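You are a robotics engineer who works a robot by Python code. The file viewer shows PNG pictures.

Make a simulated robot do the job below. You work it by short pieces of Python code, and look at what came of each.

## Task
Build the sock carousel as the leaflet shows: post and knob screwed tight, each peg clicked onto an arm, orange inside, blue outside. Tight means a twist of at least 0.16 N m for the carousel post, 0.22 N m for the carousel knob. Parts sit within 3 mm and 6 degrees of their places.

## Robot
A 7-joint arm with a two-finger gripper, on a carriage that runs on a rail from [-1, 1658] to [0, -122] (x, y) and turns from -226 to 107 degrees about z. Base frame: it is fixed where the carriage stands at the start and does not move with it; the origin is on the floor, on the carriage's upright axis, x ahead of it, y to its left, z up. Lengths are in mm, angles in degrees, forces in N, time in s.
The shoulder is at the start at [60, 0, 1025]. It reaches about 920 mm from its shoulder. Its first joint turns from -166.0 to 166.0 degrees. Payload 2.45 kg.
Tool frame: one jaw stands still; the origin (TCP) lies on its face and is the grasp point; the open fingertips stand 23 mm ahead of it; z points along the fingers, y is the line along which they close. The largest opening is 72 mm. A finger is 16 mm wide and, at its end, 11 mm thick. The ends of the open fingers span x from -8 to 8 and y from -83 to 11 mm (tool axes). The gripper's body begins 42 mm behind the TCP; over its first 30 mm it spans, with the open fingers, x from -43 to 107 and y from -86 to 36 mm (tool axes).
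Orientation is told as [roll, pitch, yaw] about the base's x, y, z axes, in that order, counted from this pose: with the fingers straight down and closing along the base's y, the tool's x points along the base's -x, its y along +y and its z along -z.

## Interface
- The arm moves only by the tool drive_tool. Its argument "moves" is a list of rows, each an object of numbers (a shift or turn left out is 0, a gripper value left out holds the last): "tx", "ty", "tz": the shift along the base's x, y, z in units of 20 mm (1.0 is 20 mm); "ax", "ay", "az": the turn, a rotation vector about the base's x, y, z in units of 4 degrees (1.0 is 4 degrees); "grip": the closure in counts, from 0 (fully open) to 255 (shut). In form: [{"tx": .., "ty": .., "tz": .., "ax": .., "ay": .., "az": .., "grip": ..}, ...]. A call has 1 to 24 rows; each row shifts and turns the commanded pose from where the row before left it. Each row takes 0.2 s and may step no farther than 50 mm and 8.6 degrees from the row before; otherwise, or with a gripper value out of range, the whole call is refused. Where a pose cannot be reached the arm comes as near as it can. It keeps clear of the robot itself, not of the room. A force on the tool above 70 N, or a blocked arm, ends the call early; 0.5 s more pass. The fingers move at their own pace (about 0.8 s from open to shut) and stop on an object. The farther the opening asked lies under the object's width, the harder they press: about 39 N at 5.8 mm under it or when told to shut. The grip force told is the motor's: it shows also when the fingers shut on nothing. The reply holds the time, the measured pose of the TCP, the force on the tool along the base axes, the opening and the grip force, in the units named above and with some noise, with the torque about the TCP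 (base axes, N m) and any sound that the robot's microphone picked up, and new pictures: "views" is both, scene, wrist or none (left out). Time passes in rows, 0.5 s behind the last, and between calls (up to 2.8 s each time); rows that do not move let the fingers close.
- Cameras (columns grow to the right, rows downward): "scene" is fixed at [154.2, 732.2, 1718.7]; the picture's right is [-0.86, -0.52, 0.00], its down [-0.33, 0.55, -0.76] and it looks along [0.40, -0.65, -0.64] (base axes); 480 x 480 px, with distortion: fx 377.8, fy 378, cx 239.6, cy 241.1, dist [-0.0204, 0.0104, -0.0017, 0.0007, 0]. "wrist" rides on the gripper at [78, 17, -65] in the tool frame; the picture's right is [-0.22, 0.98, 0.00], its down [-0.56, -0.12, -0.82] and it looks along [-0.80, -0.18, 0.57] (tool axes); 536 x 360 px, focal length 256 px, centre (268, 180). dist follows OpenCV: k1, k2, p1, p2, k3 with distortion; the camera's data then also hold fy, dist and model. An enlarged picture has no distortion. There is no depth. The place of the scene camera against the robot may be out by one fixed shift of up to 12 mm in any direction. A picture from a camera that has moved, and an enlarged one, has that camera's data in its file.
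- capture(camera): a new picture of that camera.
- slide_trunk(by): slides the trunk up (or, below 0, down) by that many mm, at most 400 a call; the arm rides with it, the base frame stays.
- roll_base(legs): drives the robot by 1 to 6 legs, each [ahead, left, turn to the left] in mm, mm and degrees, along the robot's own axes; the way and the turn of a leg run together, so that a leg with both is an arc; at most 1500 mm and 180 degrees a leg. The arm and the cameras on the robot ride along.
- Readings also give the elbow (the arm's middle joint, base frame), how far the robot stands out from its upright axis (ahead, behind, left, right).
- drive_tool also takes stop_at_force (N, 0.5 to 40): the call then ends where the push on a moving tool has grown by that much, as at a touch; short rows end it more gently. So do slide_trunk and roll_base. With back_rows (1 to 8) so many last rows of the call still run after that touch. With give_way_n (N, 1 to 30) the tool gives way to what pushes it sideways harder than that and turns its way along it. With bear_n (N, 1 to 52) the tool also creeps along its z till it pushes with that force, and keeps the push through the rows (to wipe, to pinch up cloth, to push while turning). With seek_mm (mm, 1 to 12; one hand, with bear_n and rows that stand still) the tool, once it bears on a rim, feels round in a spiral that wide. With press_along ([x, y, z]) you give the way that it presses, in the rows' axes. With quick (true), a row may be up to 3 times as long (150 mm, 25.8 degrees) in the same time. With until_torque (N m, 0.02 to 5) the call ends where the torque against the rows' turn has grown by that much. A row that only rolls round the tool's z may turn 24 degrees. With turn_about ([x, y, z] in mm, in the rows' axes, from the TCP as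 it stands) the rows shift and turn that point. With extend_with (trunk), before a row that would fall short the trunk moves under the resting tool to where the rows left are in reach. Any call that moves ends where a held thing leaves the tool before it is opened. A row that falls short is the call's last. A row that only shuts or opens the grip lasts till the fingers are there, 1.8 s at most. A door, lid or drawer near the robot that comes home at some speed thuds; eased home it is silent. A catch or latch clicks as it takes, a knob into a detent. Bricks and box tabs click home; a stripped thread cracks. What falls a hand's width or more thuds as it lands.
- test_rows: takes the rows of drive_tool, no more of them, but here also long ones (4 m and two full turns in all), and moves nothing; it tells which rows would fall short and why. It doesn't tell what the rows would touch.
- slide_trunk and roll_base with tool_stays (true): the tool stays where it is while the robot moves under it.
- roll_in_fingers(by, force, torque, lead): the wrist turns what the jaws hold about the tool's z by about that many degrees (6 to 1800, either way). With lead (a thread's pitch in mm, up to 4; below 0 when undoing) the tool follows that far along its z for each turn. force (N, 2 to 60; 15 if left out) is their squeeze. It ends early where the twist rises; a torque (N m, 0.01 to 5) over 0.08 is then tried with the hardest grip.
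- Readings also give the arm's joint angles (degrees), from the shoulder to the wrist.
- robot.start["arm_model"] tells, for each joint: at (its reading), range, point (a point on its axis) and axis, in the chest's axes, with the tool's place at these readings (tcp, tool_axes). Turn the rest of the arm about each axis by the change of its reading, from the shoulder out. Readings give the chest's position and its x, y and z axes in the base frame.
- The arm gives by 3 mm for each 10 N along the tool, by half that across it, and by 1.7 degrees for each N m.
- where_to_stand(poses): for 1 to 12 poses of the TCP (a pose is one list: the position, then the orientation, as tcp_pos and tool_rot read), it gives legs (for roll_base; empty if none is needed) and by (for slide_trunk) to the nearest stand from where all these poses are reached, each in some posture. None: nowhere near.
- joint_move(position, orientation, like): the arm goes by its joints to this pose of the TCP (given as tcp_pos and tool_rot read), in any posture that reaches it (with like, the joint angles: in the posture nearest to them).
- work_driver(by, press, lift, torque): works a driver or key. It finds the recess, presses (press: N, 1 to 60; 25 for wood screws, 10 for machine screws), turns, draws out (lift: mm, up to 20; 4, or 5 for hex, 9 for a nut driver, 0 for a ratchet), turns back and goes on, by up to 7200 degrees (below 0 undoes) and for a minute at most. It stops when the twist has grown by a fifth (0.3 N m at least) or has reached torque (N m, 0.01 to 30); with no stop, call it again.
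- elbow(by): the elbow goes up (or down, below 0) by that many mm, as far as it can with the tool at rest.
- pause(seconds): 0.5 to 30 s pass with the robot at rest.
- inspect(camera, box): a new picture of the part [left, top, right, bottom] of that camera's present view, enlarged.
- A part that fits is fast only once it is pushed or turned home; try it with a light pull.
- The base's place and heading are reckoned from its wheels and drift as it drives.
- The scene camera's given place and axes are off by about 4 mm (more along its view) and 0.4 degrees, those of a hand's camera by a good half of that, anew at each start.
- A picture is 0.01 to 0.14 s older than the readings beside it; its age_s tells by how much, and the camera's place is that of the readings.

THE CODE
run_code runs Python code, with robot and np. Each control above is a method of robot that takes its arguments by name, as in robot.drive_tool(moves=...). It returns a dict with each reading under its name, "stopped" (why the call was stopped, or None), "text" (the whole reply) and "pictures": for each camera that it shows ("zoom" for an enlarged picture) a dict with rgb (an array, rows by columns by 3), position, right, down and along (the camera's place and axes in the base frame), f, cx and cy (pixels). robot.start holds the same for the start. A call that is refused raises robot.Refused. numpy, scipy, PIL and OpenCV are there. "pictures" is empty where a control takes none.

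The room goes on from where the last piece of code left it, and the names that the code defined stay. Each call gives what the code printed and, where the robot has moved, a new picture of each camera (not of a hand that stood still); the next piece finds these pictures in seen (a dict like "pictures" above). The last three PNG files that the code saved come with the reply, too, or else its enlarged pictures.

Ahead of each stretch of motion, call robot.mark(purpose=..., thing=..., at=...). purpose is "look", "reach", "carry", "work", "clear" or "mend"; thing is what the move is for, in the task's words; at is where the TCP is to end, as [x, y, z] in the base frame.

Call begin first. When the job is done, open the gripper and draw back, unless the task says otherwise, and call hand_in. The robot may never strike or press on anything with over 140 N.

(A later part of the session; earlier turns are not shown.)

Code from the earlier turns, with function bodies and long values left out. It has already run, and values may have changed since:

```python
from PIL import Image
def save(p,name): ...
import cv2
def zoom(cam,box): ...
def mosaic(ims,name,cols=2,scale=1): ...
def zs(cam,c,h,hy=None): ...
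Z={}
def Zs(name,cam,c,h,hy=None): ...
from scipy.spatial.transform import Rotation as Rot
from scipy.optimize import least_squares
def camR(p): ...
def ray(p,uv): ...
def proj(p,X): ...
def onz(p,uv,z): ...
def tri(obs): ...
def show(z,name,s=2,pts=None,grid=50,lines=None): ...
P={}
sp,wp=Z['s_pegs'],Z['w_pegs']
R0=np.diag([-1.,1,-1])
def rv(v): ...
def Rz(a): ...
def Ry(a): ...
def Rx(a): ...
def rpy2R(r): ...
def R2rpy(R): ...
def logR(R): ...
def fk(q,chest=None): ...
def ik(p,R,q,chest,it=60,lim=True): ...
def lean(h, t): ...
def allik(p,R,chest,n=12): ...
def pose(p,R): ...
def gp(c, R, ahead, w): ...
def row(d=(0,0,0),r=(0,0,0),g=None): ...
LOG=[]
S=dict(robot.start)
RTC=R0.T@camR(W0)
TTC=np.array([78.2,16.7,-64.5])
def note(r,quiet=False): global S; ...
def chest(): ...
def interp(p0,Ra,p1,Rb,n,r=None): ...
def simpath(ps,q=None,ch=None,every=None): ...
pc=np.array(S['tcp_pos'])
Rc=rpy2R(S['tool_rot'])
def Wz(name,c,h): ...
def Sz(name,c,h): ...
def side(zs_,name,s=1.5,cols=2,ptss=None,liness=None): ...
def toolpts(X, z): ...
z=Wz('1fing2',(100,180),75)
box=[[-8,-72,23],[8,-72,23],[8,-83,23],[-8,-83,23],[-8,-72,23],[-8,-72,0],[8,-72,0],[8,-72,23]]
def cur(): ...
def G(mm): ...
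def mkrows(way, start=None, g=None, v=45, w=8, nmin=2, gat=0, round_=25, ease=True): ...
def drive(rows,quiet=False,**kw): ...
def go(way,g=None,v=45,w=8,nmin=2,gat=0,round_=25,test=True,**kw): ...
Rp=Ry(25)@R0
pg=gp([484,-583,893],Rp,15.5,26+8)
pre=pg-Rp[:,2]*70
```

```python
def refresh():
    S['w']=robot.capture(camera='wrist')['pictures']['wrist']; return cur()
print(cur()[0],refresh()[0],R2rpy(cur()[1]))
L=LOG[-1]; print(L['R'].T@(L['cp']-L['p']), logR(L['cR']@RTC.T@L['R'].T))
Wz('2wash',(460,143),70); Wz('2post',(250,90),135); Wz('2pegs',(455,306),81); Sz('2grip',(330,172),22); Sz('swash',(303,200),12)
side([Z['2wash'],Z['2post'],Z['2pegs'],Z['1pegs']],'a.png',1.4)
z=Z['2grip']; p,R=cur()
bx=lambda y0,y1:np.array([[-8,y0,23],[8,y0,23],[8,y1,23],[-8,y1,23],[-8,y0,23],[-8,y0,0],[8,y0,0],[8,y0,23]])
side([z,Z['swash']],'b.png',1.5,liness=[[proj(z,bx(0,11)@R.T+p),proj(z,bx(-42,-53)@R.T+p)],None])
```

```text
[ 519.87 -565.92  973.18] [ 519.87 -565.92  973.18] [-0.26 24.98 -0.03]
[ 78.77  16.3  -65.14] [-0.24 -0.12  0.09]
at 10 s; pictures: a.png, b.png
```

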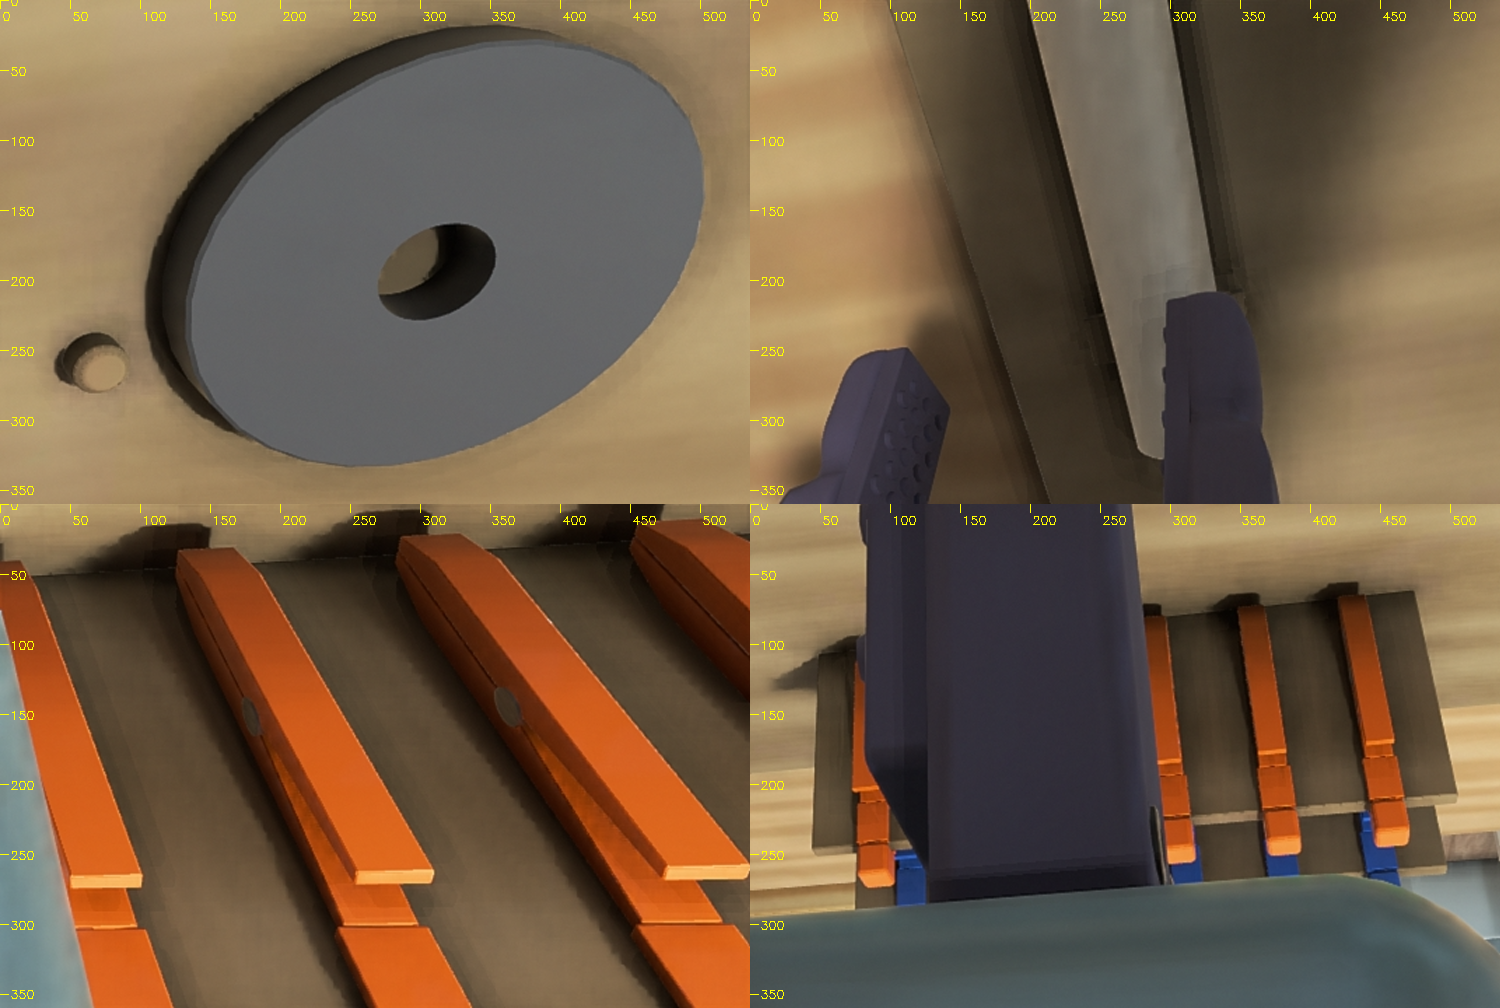

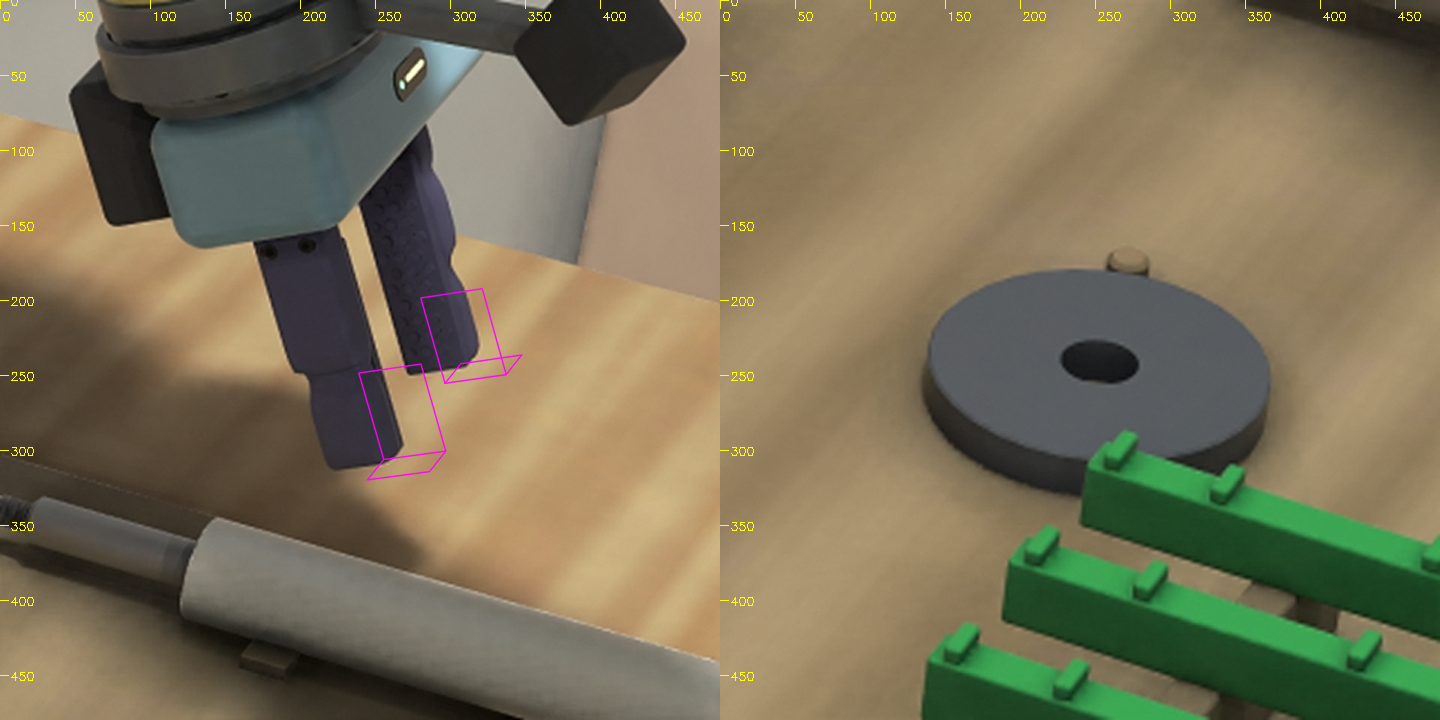

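```python
def show(z,name,s=2,pts=None,grid=50,lines=None,gain=1):
    im=cv2.resize(z['rgb'],None,fx=s,fy=s,interpolation=cv2.INTER_CUBIC)
    if gain!=1: im=(255*(im/255.)**(1/gain)).astype(np.uint8)
    if grid:
        for x in range(0,z['rgb'].shape[1],grid):
            cv2.line(im,(int(x*s),0),(int(x*s),8),(255,255,0),1); cv2.putText(im,str(x),(int(x*s)+2,20),0,0.4,(255,255,0),1)
        for y in range(0,z['rgb'].shape[0],grid):
            cv2.line(im,(0,int(y*s)),(8,int(y*s)),(255,255,0),1); cv2.putText(im,str(y),(10,int(y*s)+5),0,0.4,(255,255,0),1)
    if pts is not None:
        for u,v in pts:
            if abs(u)<5000 and abs(v)<5000: cv2.circle(im,(int((u*s-.5)*16),int((v*s-.5)*16)),20,(255,0,255),-1,cv2.LINE_AA,4)
    if lines is not None:
        for L in lines:
            cv2.polylines(im,[np.clip((np.array(L)*s-.5)*16,-1e6,1e6).astype(np.int32)],False,(255,0,255),1,cv2.LINE_AA,4)
    if name: Image.fromarray(im).save(name)
    return im
def flow(za,zb,uv):
    a=cv2.cvtColor(za['rgb'],cv2.COLOR_RGB2GRAY);b=cv2.cvtColor(zb['rgb'],cv2.COLOR_RGB2GRAY)
    b=np.clip(b*(a.mean()/b.mean()),0,255).astype(np.uint8)
    p,st,_=cv2.calcOpticalFlowPyrLK(a,b,np.float32([[np.array(uv)-.5]]),None,winSize=(21,21),maxLevel=2); return p[0,0]+.5
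for k in Z: Z[k].setdefault('cam','s' if k[0]=='s' else 'w')
m01={id(Z['w_hub']):'1hub',id(Z['w_post']):'1post',id(Z['w_arms']):'1arms',id(Z['w_base']):'1base',id(Z['w_pegs']):'1pegs'}
P['lev0']=[(sp,(253.5,311)),(wp,(448,168))]; P['lev1']=[(sp,(290,274.5)),(wp,(370.5,175))]
OBS={}
for k,v in P.items():
    OBS[k]=[(z,uv) if z['cam']=='s' else (Z[m01[id(z)]],flow(z,Z[m01[id(z)]],uv)) for z,uv in v]
OBS['wash']=[(Z['swash'],(253,240.7)),(Z['2wash'],(312.1,193.6))]
OBS['pin']=[(Z['swash'],(271.3,172.7)),(Z['2wash'],(70.7,262.9))]
OBS['lev5']=[(sp,(421.5,142.5)),(Z['2pegs'],(75.7,269.3))]
OBS['lev4']=[(sp,(390.5,173)),(Z['2pegs'],(281.4,266.4))]
OBS['lev3']=[(sp,(358,206)),(Z['2pegs'],(505.7,262.9))]
SAMEZ=[['armend%d'%i for i in range(5)],['armrid%d'%i for i in range(5)],['o0','o1','o5'],['lev0','lev1','lev3','lev4','lev5'],['posthole','posttip']]
# tool-fixed points: (tool xyz, picture, uv, wrist picture giving the tool pose, sigma mm)
TOBS=[([8,0,23],Z['2grip'],(403.5/1.5,448/1.5),Z['2wash'],.6),([-8,-42.1,23],Z['2grip'],(407/1.5,375/1.5),Z['2wash'],.6),
      ([-8,0,23],Z['1fing'],(191.5,36),Z['1fing'],.4),([-8,-72,23],Z['1fing2'],(319,18.5),Z['1fing'],.4),([8,-72,23],Z['1fing2'],(392,92),Z['1fing'],.4),
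      ([-8,-42.1,23],Z['2post'],((908-750)/1.4,347/1.4),Z['2wash'],.4),([8,-42.1,23],Z['2post'],((951-750)/1.4,408/1.4),Z['2wash'],.4)]
CAL=dict(s=np.zeros(6),w=np.zeros(6),v={})
def vkey(z): return tuple(np.round(z['position'],2))
def tool_of(z,cal=None):
    cal=cal or CAL; R=camR(z)@RTC.T; p=np.array(z['position'])-R@TTC; d=cal['v'].get(vkey(z))
    if d is not None: p=p+d[:3]; R=rv(d[3:])@R
    return p,R
def C(z,cal=None):
    cal=cal or CAL; o=dict(z)
    if z.get('done'): return z
    if z['cam']=='s': R=rv(cal['s'][3:])@camR(z); o['position']=np.array(z['position'])+cal['s'][:3]
    else:
        p,Rt=tool_of(z,cal); R=Rt@rv(cal['w'][3:])@RTC; o['position']=p+Rt@(TTC+cal['w'][:3])
    o['right'],o['down'],o['along']=R.T; o['done']=True; return o
def bundle(sv=(.4,.1),verbose=True):
    global CAL,PT
    keys=sorted({vkey(z) for v in OBS.values() for z,uv in v if z['cam']=='w'}|{vkey(t[3]) for t in TOBS})
    names=list(OBS); X0=np.array([tri([(C(z),uv) for z,uv in OBS[n]])[0] for n in names])
    def unpack(x):
        cal=dict(s=x[:6],w=x[6:12],v={k:x[12+6*i:18+6*i] for i,k in enumerate(keys)}); return cal,x[12+6*len(keys):].reshape(-1,3)
    def res(x,det=False):
        cal,X=unpack(x); out=[cal['s']/[8,8,8,.4,.4,.4],cal['w']/[2,2,2,.25,.25,.25]]; cc={}; D={}
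        for k in keys: out.append(cal['v'][k]/([sv[0]]*3+[sv[1]]*3))
        def cz(z):
            if id(z) not in cc:
                c=C(z,cal); cc[id(z)]=(c['position'],np.array([c['right'],c['down'],c['along']]))
            return cc[id(z)]
        def pj(z,Y):
            o,M=cz(z); c=M@(Y-o); return c[:2]/c[2]*z['f']+[z['cx'],z['cy']],c[2]/z['f']
        for n,Y in zip(names,X):
            for z,uv in OBS[n]:
                u,mm=pj(z,Y); e=(u-uv); out.append(e/np.hypot(.7,.12/mm)); D.setdefault(n,[]).append(round(float(np.linalg.norm(e)*mm),2))
        for g in SAMEZ:
            zz=np.array([X[names.index(n),2] for n in g]); out.append((zz-zz.mean())/.15)
        for i,(Xt,z,uv,zw,sg) in enumerate(TOBS):
            p,R=tool_of(zw,cal); u,mm=pj(z,p+R@np.array(Xt,float)); out.append((u-uv)*mm/sg); D['t%d'%i]=((u-uv)*mm).round(2).tolist()
        return D if det else np.concatenate(out)
    x0=np.r_[CAL['s'],CAL['w'],np.zeros(6*len(keys)),X0.ravel()]
    s=least_squares(res,x0,loss='soft_l1',f_scale=1.5); CAL,X=unpack(s.x); PT=dict(zip(names,X)); sd=np.sqrt(np.diag(np.linalg.inv(s.jac.T@s.jac)))
    print('scene',CAL['s'],'+-',sd[:6]);print('wrist',CAL['w'],'+-',sd[6:12])
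    if verbose:
        for k in keys: print(' view',np.array(k),CAL['v'][k])
        D=res(s.x,True)
        for i,n in enumerate(names): print(n,X[i],D[n])
        print({k:v for k,v in D.items() if k not in names})
    return sd
sd=bundle()
```

```text
scene [-1.47 -7.12 -2.13  0.06 -0.04 -0.22] +- [5.02 4.41 4.78 0.13 0.16 0.2 ]
wrist [-1.86  2.92 -2.56  0.09 -0.02 -0.05] +- [1.24 0.81 0.97 0.14 0.15 0.17]
 view [ 113.3 -371.7 1210.4] [-0.05 -0.03 -0.09 -0.03  0.04 -0.08]
 view [ 476.2 -548.9 1064.6] [ 0.05  0.05  0.1   0.01 -0.02  0.06]
hub [ 372.23 -464.72  913.88] [0.31, 0.41]
stud [663.98 -20.77 921.08] [0.1, 0.36]
matcorner [ 382.07 -619.85  888.6 ] [0.03, 0.03]
posthole [ 401.66 -573.76  902.3 ] [0.41, 0.55]
posttip [ 608.14 -573.9   902.26] [0.1, 0.19]
knob [ 675.87 -656.38  906.6 ] [0.29, 1.02]
armend0 [ 410.23 -234.73  923.03] [0.16, 0.22]
armend1 [ 410.46 -264.97  923.06] [0.35, 0.42]
armend2 [ 410.35 -294.93  923.08] [0.49, 0.35]
armend3 [ 410.54 -324.99  923.08] [0.58, 0.42]
armend4 [ 410.24 -354.77  923.11] [0.48, 0.21]
armrid0 [ 541.19 -234.2   924.98] [0.07, 0.08]
armrid1 [ 540.74 -264.3   924.97] [0.21, 0.21]
armrid2 [ 540.86 -294.3   924.98] [0.27, 0.37]
armrid3 [ 540.89 -324.5   924.99] [0.17, 0.32]
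armrid4 [ 540.86 -354.47  924.98] [0.16, 0.19]
o0 [ 687.42 -314.51  988.51] [0.12, 0.24]
o1 [ 687.38 -352.4   988.5 ] [0.13, 0.19]
o5 [ 687.3  -504.58  988.46] [0.28, 0.15]
lev0 [ 667.19 -314.43  961.33] [0.72, 0.55]
lev1 [ 667.21 -352.77  961.33] [0.59, 0.53]
wash [ 566.92 -443.21  898.38] [0.25, 0.17]
pin [ 577.22 -479.52  894.24] [0.15, 0.1]
lev5 [ 667.58 -504.11  961.29] [0.13, 0.04]
lev4 [ 667.39 -466.28  961.34] [0.52, 0.07]
lev3 [ 667.2  -428.23  961.32] [0.53, 0.09]
{'t0': [1.96, -0.47], 't1': [1.0, 0.68], 't2': [0.6, 10.52], 't3': [10.02, 8.71], 't4': [-10.88, -12.36], 't5': [6.81, 9.13], 't6': [-8.53, -12.64]}
at 10 s; pictures: none, as the robot has not moved
```

```python
for i in range(2,7): TOBS[i]=([-TOBS[i][0][0]]+list(TOBS[i][0][1:]),)+TOBS[i][1:]
CAL=dict(s=np.zeros(6),w=np.zeros(6),v={})
sd=bundle()
def cyl_lines(c,a,b,r):
    a=np.array(a,float);b=np.array(b,float);d=(b-a)/np.linalg.norm(b-a); v=c['position']-a; v-=d*(v@d); D=np.linalg.norm(v); v/=D; n=np.cross(d,v)
    return [proj(c,[a+r*(v*r/D+s*n*np.sqrt(1-r*r/D/D)),b+r*(v*r/D+s*n*np.sqrt(1-r*r/D/D))]) for s in (1,-1)]
def circ(cen,ax,r,n=48):
    ax=np.array(ax,float)/np.linalg.norm(ax); u=np.cross(ax,[0,1,0] if abs(ax[1])<.9 else [1,0,0]); u/=np.linalg.norm(u); v=np.cross(ax,u); t=np.linspace(0,2*np.pi,n+1)
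    return np.array(cen)+r*(np.outer(np.cos(t),u)+np.outer(np.sin(t),v))
a,b=PT['posthole'],PT['posttip']; d=(b-a)/np.linalg.norm(b-a)
Ls=[]
for z in (Z['2post'],Z['1post'],Z['s_post']):
    c=C(z); Ls.append(cyl_lines(c,a,a+d*150,13)+cyl_lines(c,a+d*150,a+d*198,6)+[proj(c,circ(a,d,13)),proj(c,circ(a+d*150,d,13))])
side([Z['2post'],Z['1post'],Z['s_post']],'a.png',1.4,liness=Ls)
```

```text
scene [-4.47 -9.39 -2.48  0.09 -0.   -0.12] +- [4.68 4.41 4.74 0.13 0.16 0.19]
wrist [-0.66  1.38 -0.13  0.06 -0.11 -0.05] +- [0.66 0.69 0.75 0.13 0.14 0.15]
 view [ 113.3 -371.7 1210.4] [-0.03 -0.08 -0.05 -0.09  0.06 -0.02]
 view [ 476.2 -548.9 1064.6] [ 0.04  0.1   0.06  0.04 -0.08 -0.02]
hub [ 370.77 -466.    912.78] [0.27, 0.33]
stud [662.25 -22.36 919.28] [0.13, 0.51]
matcorner [ 380.79 -620.75  887.59] [0.05, 0.04]
posthole [ 400.42 -574.92  901.04] [0.37, 0.51]
posttip [ 606.87 -574.9   900.98] [0.18, 0.25]
knob [ 674.88 -657.47  905.04] [0.26, 0.84]
armend0 [ 408.53 -236.56  921.65] [0.18, 0.23]
armend1 [ 408.8  -266.74  921.68] [0.35, 0.42]
armend2 [ 408.72 -296.63  921.71] [0.51, 0.35]
armend3 [ 408.94 -326.62  921.71] [0.64, 0.42]
armend4 [ 408.68 -356.33  921.74] [0.57, 0.22]
armrid0 [ 539.54 -235.8   923.48] [0.1, 0.08]
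armrid1 [ 539.13 -265.86  923.48] [0.22, 0.21]
armrid2 [ 539.3  -295.82  923.5 ] [0.26, 0.36]
armrid3 [ 539.36 -325.98  923.51] [0.16, 0.31]
armrid4 [ 539.38 -355.91  923.5 ] [0.13, 0.19]
o0 [ 685.97 -315.8   986.96] [0.12, 0.22]
o1 [ 685.99 -353.65  986.96] [0.12, 0.18]
o5 [ 686.13 -505.74  986.92] [0.28, 0.16]
lev0 [ 665.74 -315.75  959.75] [0.74, 0.52]
lev1 [ 665.81 -354.06  959.75] [0.61, 0.5]
wash [ 565.48 -444.62  896.82] [0.14, 0.09]
pin [ 575.81 -480.94  892.6 ] [0.01, 0.01]
lev5 [ 666.44 -505.66  959.67] [0.27, 0.07]
lev4 [ 666.25 -467.72  959.76] [0.43, 0.06]
lev3 [ 666.06 -429.56  959.77] [0.44, 0.05]
{'t0': [0.54, -1.3], 't1': [-0.28, -0.18], 't2': [-1.32, 0.06], 't3': [0.13, -0.29], 't4': [0.53, 0.11], 't5': [-0.04, -0.41], 't6': [0.41, 0.22]}
at 10 s; pictures: a.png
```

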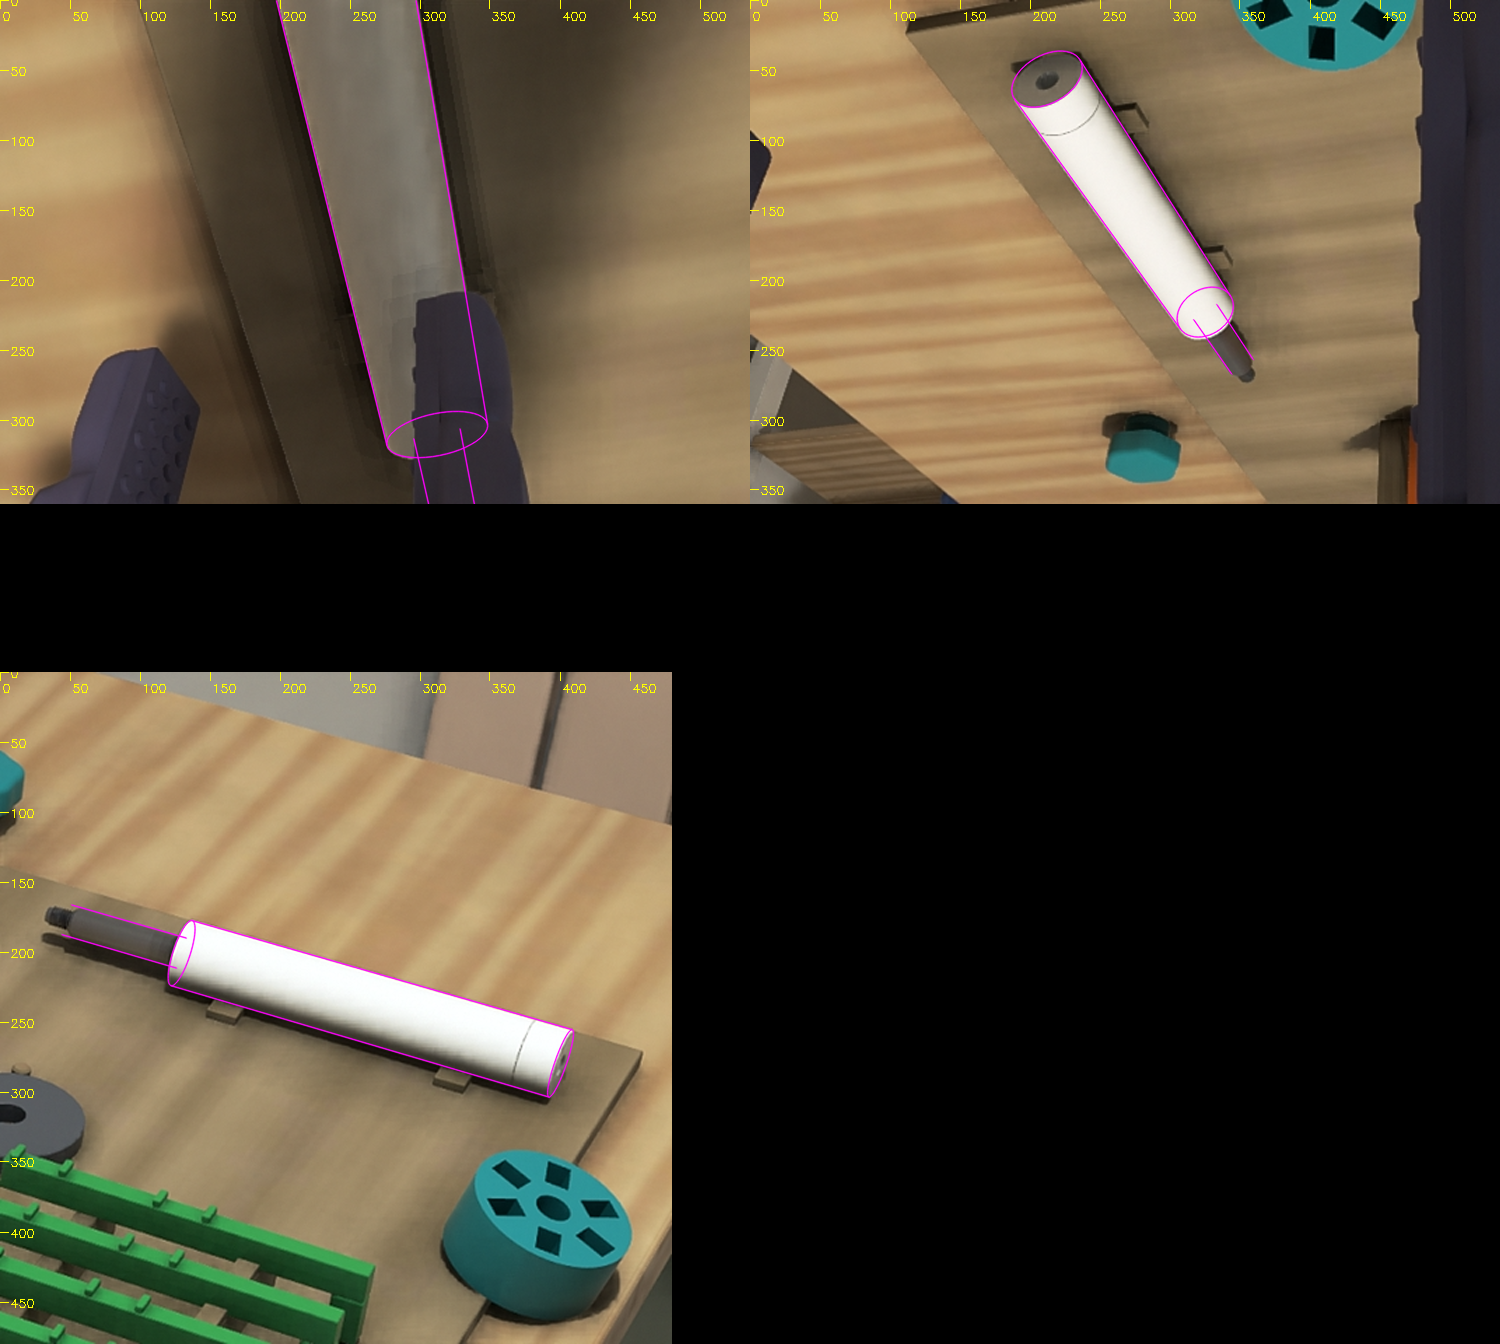

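```python
def cur():
    # mean of the readings and the camera's own pose
    w=S['w']; R1=camR(w)@RTC.T; p1=np.array(w['position'])-R1@TTC
    R2=rpy2R(S['tool_rot']); return (p1+np.array(S['tcp_pos']))/2, rv(logR(R2@R1.T)/2)@R1
cpost=np.array([475.4,-574.9,901.])
pg=gp(cpost,Rp,15.5,26)
robot.mark(purpose='reach',thing='carousel post',at=pg.tolist())
r=go([(pg+[0,4,0]-Rp[:,2]*30,Rp),(pg+[0,2.5,0.5],Rp)],v=22,round_=10)
L=LOG[-1]; print(L['R'].T@(L['cp']-L['p']), logR(L['cR']@RTC.T@L['R'].T), fk(S['joint angles'],chest())[0])
Wz('3post',(250,100),150); Sz('3grip',(337,182),22)
a,b=PT['posthole'],PT['posttip']; d=(b-a)/np.linalg.norm(b-a); p,R=cur()
Ls=[]
for z in (Z['3post'],Z['3grip']):
    c=C(z); Ls.append(cyl_lines(c,a+d*60,a+d*150,13)+[proj(c,bx(0,11)@R.T+p),proj(c,bx(-42,-53)@R.T+p)])
side([Z['3post'],Z['3grip']],'a.png',1.4,liness=Ls)
```

```text
t 10.9 p [481.6, -560.0, 912.9] rot [0.0, 25.1, 0.0] F [0.2, 0.4, -0.3] T [0.0, 0.0, 0.0] w 42.1 0.0 q [19, 57, 17, 66, -58, 97, -55] joints allow a turn about the tool's z of: [330.0, -120.0]
   rows 5 err [ 0.02 -0.31 -2.12] [-0.09  0.05  0.06]
[ 78.09  17.5  -65.57] [-0.19 -0.1   0.12] [ 483.64 -559.82  912.99]
at 11 s; pictures: scene, wrist, a.png
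```

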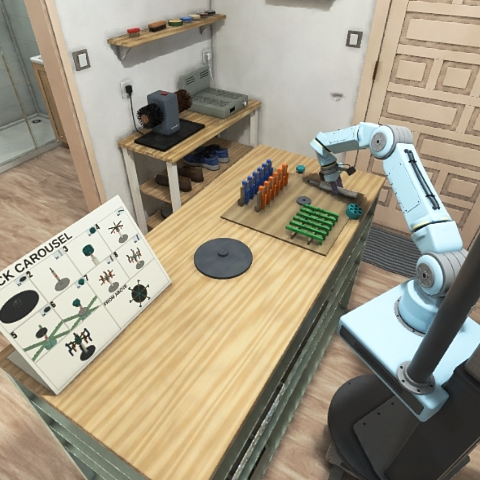

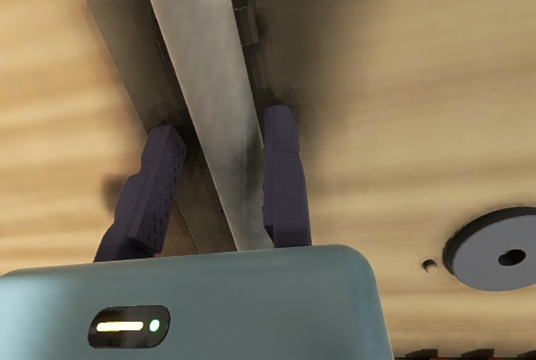

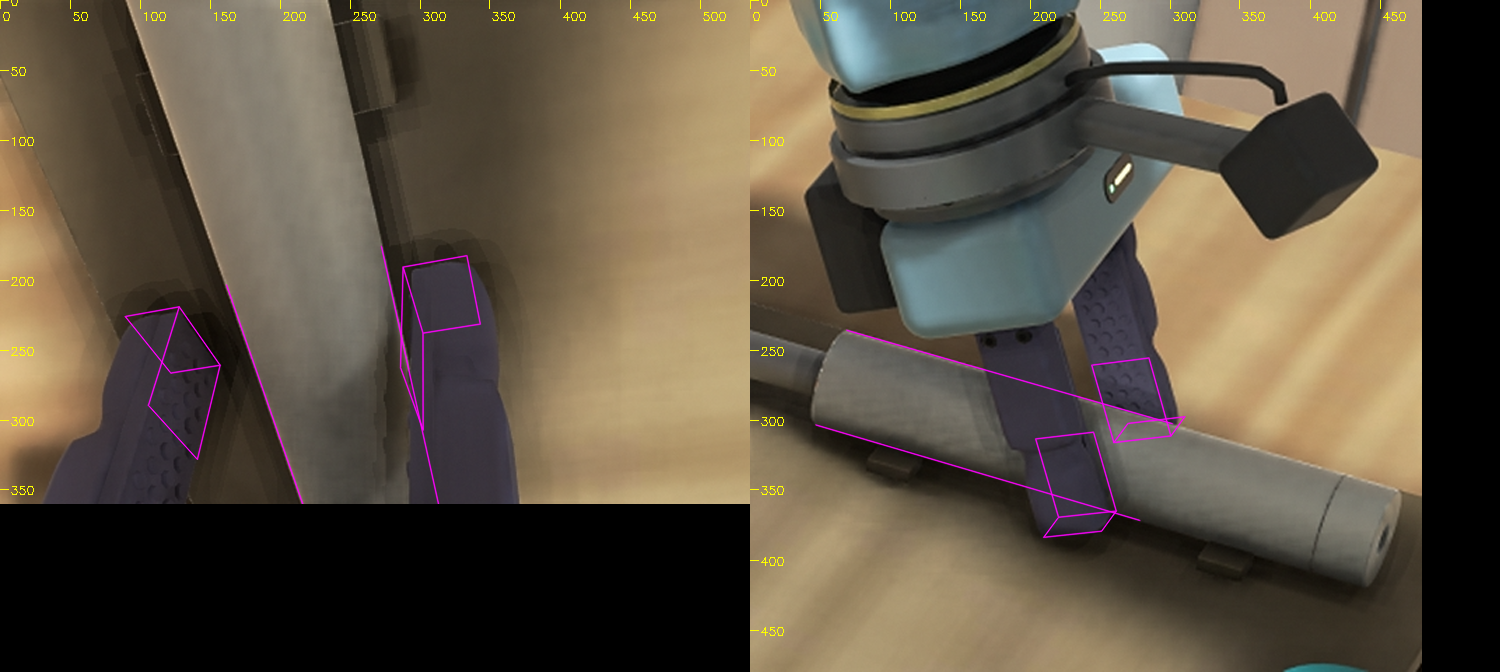

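```python
CMD=[np.array([481.9,-559.8,913.3]),Rp.copy()]
def drive(rows,quiet=False,**kw):
    r=None
    for i in range(0,len(rows),24):
        ch=rows[i:i+24]
        r=note(robot.drive_tool(moves=ch,**kw),quiet)
        if r['stopped'] or any(k in kw for k in ('bear_n','give_way_n','turn_about')):
            CMD[:]=cur(); 
            if r['stopped']: break
        else:
            for o in ch:
                CMD[0]=CMD[0]+20*np.array([o.get(k,0) for k in ('tx','ty','tz')]); CMD[1]=rv(4*np.array([o.get(k,0) for k in ('ax','ay','az')]))@CMD[1]
    return r
def go(way,g=None,v=45,w=8,nmin=2,gat=0,round_=25,test=False,tail=[],**kw):
    rows,ps=mkrows(way,start=CMD,g=g,v=v,w=w,nmin=nmin,gat=gat,round_=round_); rows=rows+tail
    if test and len(rows)<=24:
        t=robot.test_rows(moves=rows)['text']
        if 'would fall short: row' in t: raise Exception(t)
    r=drive(rows,**kw)
    p,R=cur(); print('   rows',len(rows),'err',p-ps[-1][0],logR(R@ps[-1][1].T))
    return r
robot.mark(purpose='reach',thing='carousel post',at=[482,-562,914])
r=drive([row([0,-1.9,0.8],g=G(30)),row(),row(g=255)])
print(CMD[0])
```

```text
t 11.9 p [483.0, -562.0, 913.5] rot [0.0, 25.1, 0.0] F [0.8, -0.8, 0.1] T [-0.05, -0.02, -0.03] w 24.7 38.7 q [19, 57, 17, 65, -58, 98, -55] mean force: [0.09, -0.39, -0.01] | joints allow a turn about the tool's z of: [330.0, -120.0]
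[ 481.9 -561.7  914.1]
at 12 s; pictures: scene, wrist
```

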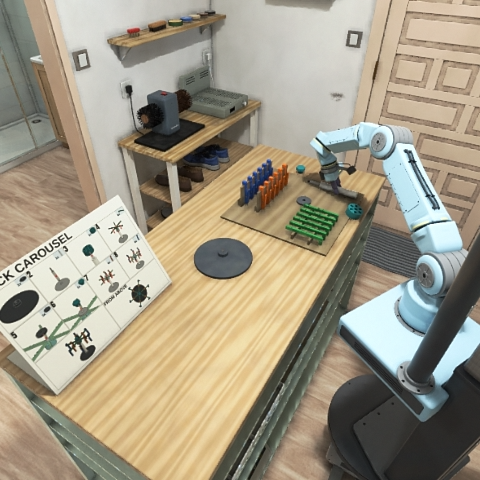

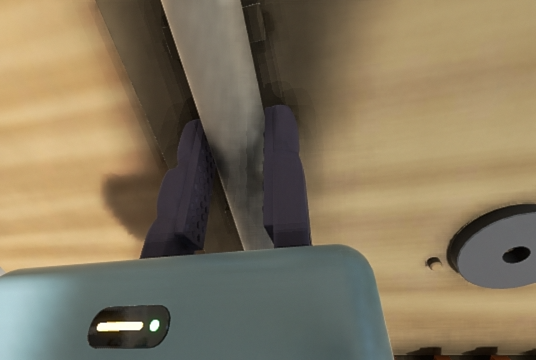

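```python
Wz('4wash',(476,247),60); Wz('4post',(235,100),150)
p,R=cur(); FOOT=R.T@(PT['posthole']-p); AXT=R.T@d; print('foot in tool',FOOT,AXT)
def boxpts(x,y,z,st=10):
    g=[np.linspace(a,b,max(2,int(abs(b-a)/st)+1)) for a,b in (x,y,z)]; return np.array(np.meshgrid(*g)).reshape(3,-1).T
t_=np.linspace(0,2*np.pi,24,endpoint=False)
BODY=np.r_[boxpts((-24,24),(-86,36),(-75,-42)),boxpts((-45,-24),(-25,25),(-100,-42)),boxpts((68,107),(0,38),(-92,-45)),
  np.concatenate([np.c_[r_*np.cos(t_),r_*np.sin(t_),np.full(24,z_)] for r_,z_ in [(45,-75),(45,-100),(48,-125),(55,-150),(60,-182),(55,-215)]])]
OBST={'table':([345,-800,800],[1100,1000,884]),'mat':([380,-621,800],[800,-195,888]),'orange':([664,-526,880],[693,-295,987]),'blue':([734,-526,880],[763,-295,987]),'arms':([408,-400,880],[543,-222,924]),'base':([567,-117,880],[757,73,894])}
def dbox(X,b): return np.linalg.norm(np.maximum(0,np.maximum(np.array(b[0])-X,X-np.array(b[1]))),axis=1).min()
def clear(ps,extra=None,q=None,obst=None,pr=True):
    q=np.array(S['joint angles'] if q is None else q,float); ch=chest(); m={}; obst=obst or OBST
    for p,R in ps:
        q,e,a=ik(p,R,q,ch); pts=fk(q,ch)[2]
        fore=np.array([pts[3]+(pts[5]-pts[3])*t for t in np.linspace(0,1,12)])
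        for k,b in obst.items():
            for nm,X,r_ in [('body',BODY@R.T+p,0),('arm',fore,60)]+([('held',extra@R.T+p,0)] if extra is not None else []):
                dd=dbox(X,b)-r_; m[(nm,k)]=min(m.get((nm,k),1e9),round(dd))
    if pr: print({k:v for k,v in m.items() if v<60},np.round(q))
    return q
def postpose(h,foot):
    R=Rz(h)@Ry(-90)@Rp; return np.array(foot,float)-R@FOOT,R
stud=PT['stud'].copy()
pf,Rf=postpose(85,stud+[0,0,25])
p0,_=CMD
way=[(p0+[0,0,70],Rp),(p0+[30,130,175],Rz(15)@Ry(-32)@Rp),(pf+[-15,-40,60],Rz(76)@Ry(-86)@Rp),(pf,Rf)]
rows,ps=mkrows(way,start=CMD); print(len(rows))
HELD=np.array([FOOT+AXT*t for t in np.linspace(0,207,15)])
q=clear(ps[3:],HELD)
turn=[postpose(h,stud+[0,0,-4]) for h in np.linspace(85,-80,23)]
clear(turn,q=q); simpath(turn,q,every=3)
print(robot.test_rows(moves=rows)['text'])
```

```text
foot in tool [ 69.4  -12.36  46.13] [-0.91 -0.   -0.42]
19
{('body', 'base'): 55, ('held', 'base'): 50} [ 14.  70.  76.  86. -15.  52. -95.]
{('body', 'table'): 36, ('body', 'base'): 26} [ -44.   60.   24.   63.  149. -127.   -6.]
   0 [ 14.  72.  74.  87. -16.  50. -97.] 0.0 0.0 maxstep 3
   3 [ 17.  66.  72. 103.  -3.  14. -77.] 0.0 0.0 maxstep 12
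   6 [ 13.  58.  67. 114.  14. -20. -60.] 0.0 0.0 maxstep 12
   9 [  4.  51.  61. 118.  37. -50. -46.] 0.0 0.0 maxstep 10
   12 [ -9.  49.  55. 115.  64. -73. -33.] 0.0 0.0 maxstep 9
   15 [-22.  49.  47. 105.  90. -91. -23.] 0.0 0.0 maxstep 9
   18 [ -33.   52.   39.   90.  114. -106.  -16.] 0.0 0.0 maxstep 8
   21 [ -41.   57.   28.   71.  139. -121.   -8.] 0.0 0.0 maxstep 9
   22 [ -44.   60.   24.   63.  149. -127.   -6.] 0.0 0.0 maxstep 9
every row is in reach
at 12 s; pictures: scene, wrist, 089_zoom.png, 090_zoom.png
```

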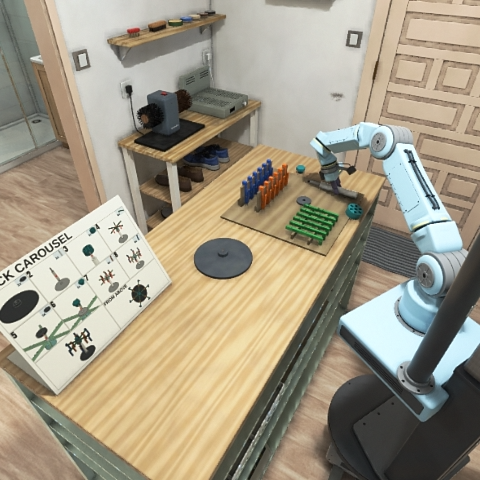

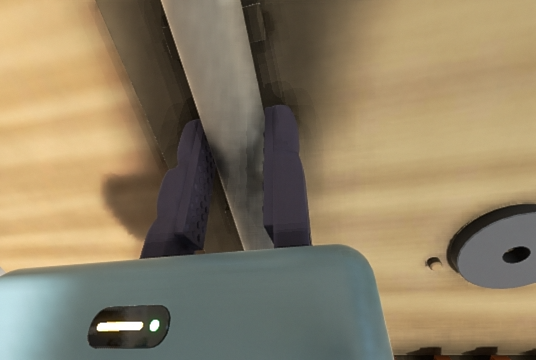

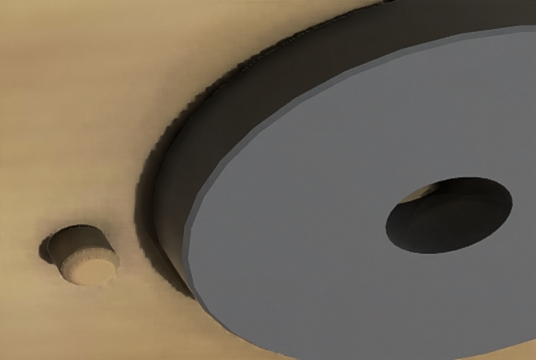

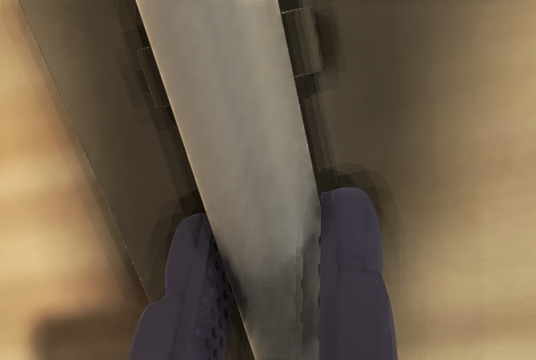

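```python
OBS['wash'].append((Z['4wash'],(449.3,215.5))); OBS['pin'].append((Z['4wash'],(93,272)))
Sz('5stud',(223,254),10)
robot.mark(purpose='carry',thing='carousel post',at=pf.tolist())
r=drive(rows); p,R=cur(); print(p-CMD[0],logR(R@CMD[1].T))
L=LOG[-1]; print(L['R'].T@(L['cp']-L['p']), logR(L['cR']@RTC.T@L['R'].T))
Wz('5post',(235,100),150)
c=proj(C(dict(robot.start['pictures']['scene'],cam='s')),[stud+[0,0,20],stud+[0,0,130]]); print(c)
Sz('5foot',c[0],14); Sz('5all',c[1],40)
f=p+R@FOOT; ax=R@AXT; print(f,ax)
Ls=[]
for z in (Z['5foot'],Z['5all']):
    c=C(z); Ls.append(cyl_lines(c,f,f+ax*150,13)+cyl_lines(c,f+ax*150,f+ax*198,5.5)+[proj(c,circ(f,ax,13)),proj(c,circ(f+ax*150,ax,13)),proj(c,circ(stud,[0,0,1],3)),proj(c,bx(0,11)@R.T+p)])
side([Z['5foot'],Z['5all']],'a.png',1.6,liness=Ls)
```

```text
t 16.2 p [650.7, -32.0, 1027.4] rot [-0.1, -65.0, 85.4] F [0.0, -0.9, -1.4] T [0.0, 0.02, -0.02] w 24.7 39.0 q [13, 69, 75, 85, -15, 53, -96] joints allow a turn about the tool's z of: [360.0, -100.0]
[1.34 1.05 0.66] [ 0.05 -0.05  0.21]
[ 78.98  17.91 -65.53] [ 0.1  -0.02 -0.19]
[[222.68 244.49]
 [221.58 216.35]]
[663.62 -21.19 944.97] [-0. -0.  1.]
at 16 s; pictures: scene, wrist, a.png
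```

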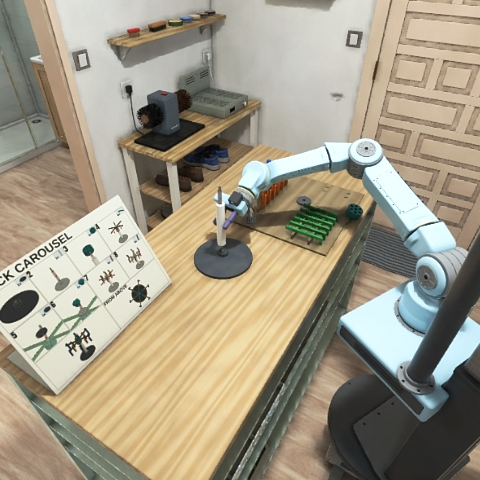

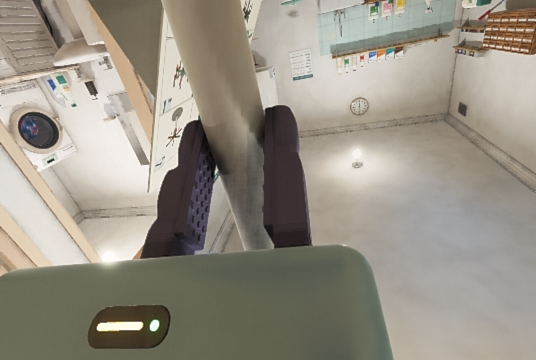

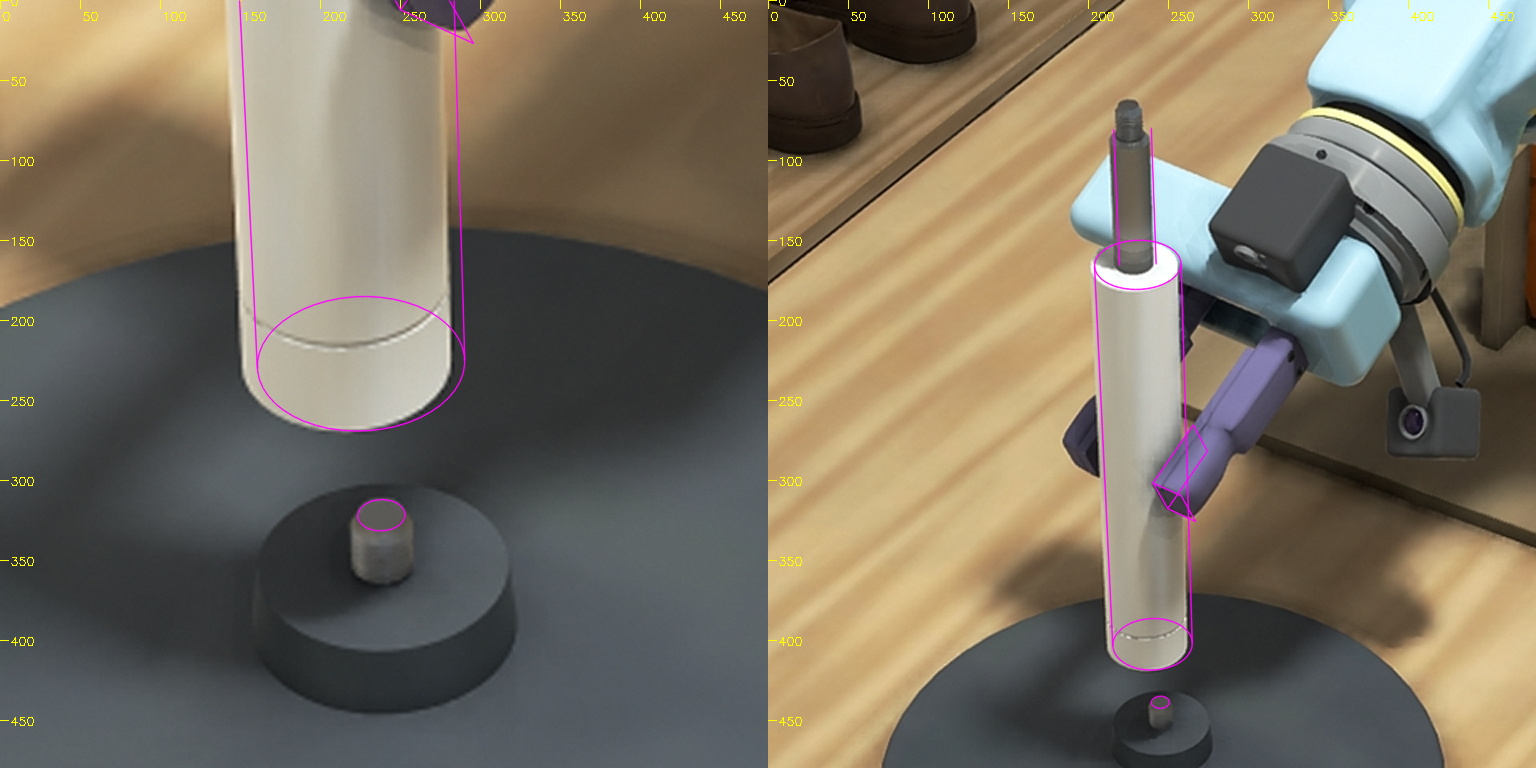

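```python
from scipy.ndimage import map_coordinates, gaussian_filter
def seg(a,b,n=12,m=.08):
    a=np.array(a,float);b=np.array(b,float); t=np.linspace(m,1-m,n)[:,None]; return a+(b-a)*t
def cyl3(c,a,b,r,n=12):
    a=np.array(a,float);b=np.array(b,float);d=(b-a)/np.linalg.norm(b-a); v=c['position']-a; v=v-d*(v@d); D=np.linalg.norm(v); v=v/D; nn=np.cross(d,v)
    return [seg(a,b,n,0)+r*(v*r/D+s*nn*np.sqrt(1-r*r/D/D)) for s in (1,-1)]
def arc3(c,cen,ax,r,a0=-180,a1=180,n=24):
    # angle 0 faces the camera
    ax=np.array(ax,float)/np.linalg.norm(ax); v=c['position']-cen; v=v-ax*(v@ax); v/=np.linalg.norm(v); u=np.cross(ax,v); t=np.radians(np.linspace(a0,a1,n))
    return np.array(cen)+r*(np.outer(np.cos(t),v)+np.outer(np.sin(t),u))
def pj_(c,X):
    Y=(X-c['position'])@np.array([c['right'],c['down'],c['along']]).T; return Y[:,:2]/Y[:,2:]*c['f']+[c['cx'],c['cy']]
def efit(model,x0,views,sig=None,ks=(8,4,2.5,2),minedge=4,gam=1,mask=None,pr=True):
    x=np.array(x0,float); x0=x.copy(); cs=[C(z) for z in views]
    ims=[gaussian_filter(255*(z['rgb']/255.)**(1/gam),(.7,.7,0)) for z in views]
    for k in ks:
        T=[]
        for i,(c,im) in enumerate(zip(cs,ims)):
            Ls=[pj_(c,L) for L in model(x,c,i)]
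            U=np.concatenate(Ls); tg=np.concatenate([np.gradient(L,axis=0) for L in Ls]); tg/=np.linalg.norm(tg,axis=1)[:,None]+1e-9; N=np.c_[-tg[:,1],tg[:,0]]
            s=np.arange(-k-1,k+1.01,.25); pr_=0
            for o in (-1,0,1):
                Q=U[:,None]+N[:,None]*s[None,:,None]+tg[:,None]*o
                pr_=pr_+np.stack([map_coordinates(im[...,j],[Q[...,1]-.5,Q[...,0]-.5],order=1,mode='nearest') for j in range(3)],-1)/3
            g=np.linalg.norm(pr_[:,4:]-pr_[:,:-4],axis=2); ss=s[2:-2]
            j=np.argmax(g*np.exp(-.5*(ss/(1.2*k))**2),1); ii=np.arange(len(U))
            for _ in range(3):
                j=np.clip(j,1,len(ss)-2); j=j+np.argmax(np.stack([g[ii,j-1],g[ii,j],g[ii,j+1]]),0)-1
            ok=(j>0)&(j<len(ss)-1); j=np.clip(j,1,len(ss)-2)
            a,b,cc=g[ii,j-1],g[ii,j],g[ii,j+1]; off=ss[j]+.25*np.clip(.5*(a-cc)/(a-2*b+cc-1e-9),-1,1)
            ok&=(b>minedge)&(U[:,0]>3)&(U[:,1]>3)&(U[:,0]<im.shape[1]-3)&(U[:,1]<im.shape[0]-3)
            if mask is not None: ok&=mask(c,i,U,np.concatenate(model(x,c,i)))
            T.append((U+N*off[:,None],N,ok))
        def res(y):
            o=[(((pj_(c,np.concatenate(model(y,c,i)))-T[i][0])*T[i][1]).sum(1))[T[i][2]] for i,c in enumerate(cs)]
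            if sig is not None: o.append((y-x0)/np.array(sig))
            return np.concatenate(o)
        s=least_squares(res,x,loss='cauchy',f_scale=max(.5,k/5)); x=s.x
    e=res(x)[:sum(t[2].sum() for t in T)]
    if pr: print('fit',x,'n',len(e),'/',sum(len(t[2]) for t in T),'med',np.median(np.abs(e)).round(2),'in',(np.abs(e)<1).mean().round(2))
    return x
def over(model,x,views,name='a.png',s=1.4,cols=2,gain=1):
    mosaic([show(z,None,s,pts=pj_(C(z),np.concatenate(model(x,C(z),i))),gain=gain) for i,z in enumerate(views)],name,cols)
cs=C(Z['5foot']); rt=np.array(cs['right'])*[1,1,0]; rt/=np.linalg.norm(rt); fw=np.cross([0,0,1],rt)
def m_post(x,c,i):
    F=f+rt*x[0]+[0,0,x[1]]; A=ax+rt*np.radians(x[2]); 
    L=cyl3(c,F+A*2,F+A*45,x[3])+[arc3(c,F,A,x[3],-80,80)]
    if i==1: L+=cyl3(c,F+A*110,F+A*148,x[3])+cyl3(c,F+A*165,F+A*195,x[4])+[arc3(c,F+A*x[5],A,x[3],-80,80)]
    return L
xp=efit(m_post,[-1.5,0,0,13,5.5,150],[Z['5foot'],Z['5all']])
Sz('5base',(223,257),34)
def m_base(x,c,i):
    cen=stud+rt*x[0]+fw*x[1]; up=[0,0,1]
    if i==0: return [arc3(c,cen-[0,0,x[2]],up,x[3],-85,85),arc3(c,cen-[0,0,x[4]],up,x[5],-85,85)]+cyl3(c,cen-[0,0,2.5],cen-[0,0,7],x[6],5)+[arc3(c,cen-[0,0,x[2]],up,x[6],-70,70,8)]
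    return [arc3(c,cen-[0,0,x[7]],up,x[8],-80,80),arc3(c,cen-[0,0,x[4]+1],up,x[8]-.6,100,260)]
xb=efit(m_base,[0,0,10,16,20,16.5,4,30,95],[Z['5foot'],Z['5base']],sig=[1,.01,3,3,3,3,1,5,5],ks=(12,8,4,2))
mosaic([show(z,None,1.4,pts=pj_(C(z),np.concatenate(m(x,C(z),i)))) for z,m,x,i in [(Z['5all'],m_post,xp,1),(Z['5foot'],m_base,xb,0),(Z['5base'],m_base,xb,1)]]+[show(Z['1matc'],None,1.25)],'a.png')
```

```text
fit [ -1.8    0.13   0.25  13.15   5.89 149.29] n 167 / 168 med 0.21 in 0.99
fit [-0.03  0.    8.78 15.99 18.76 17.01  3.91 29.02 97.36] n 89 / 114 med 0.22 in 0.83
at 16 s; pictures: a.png
```

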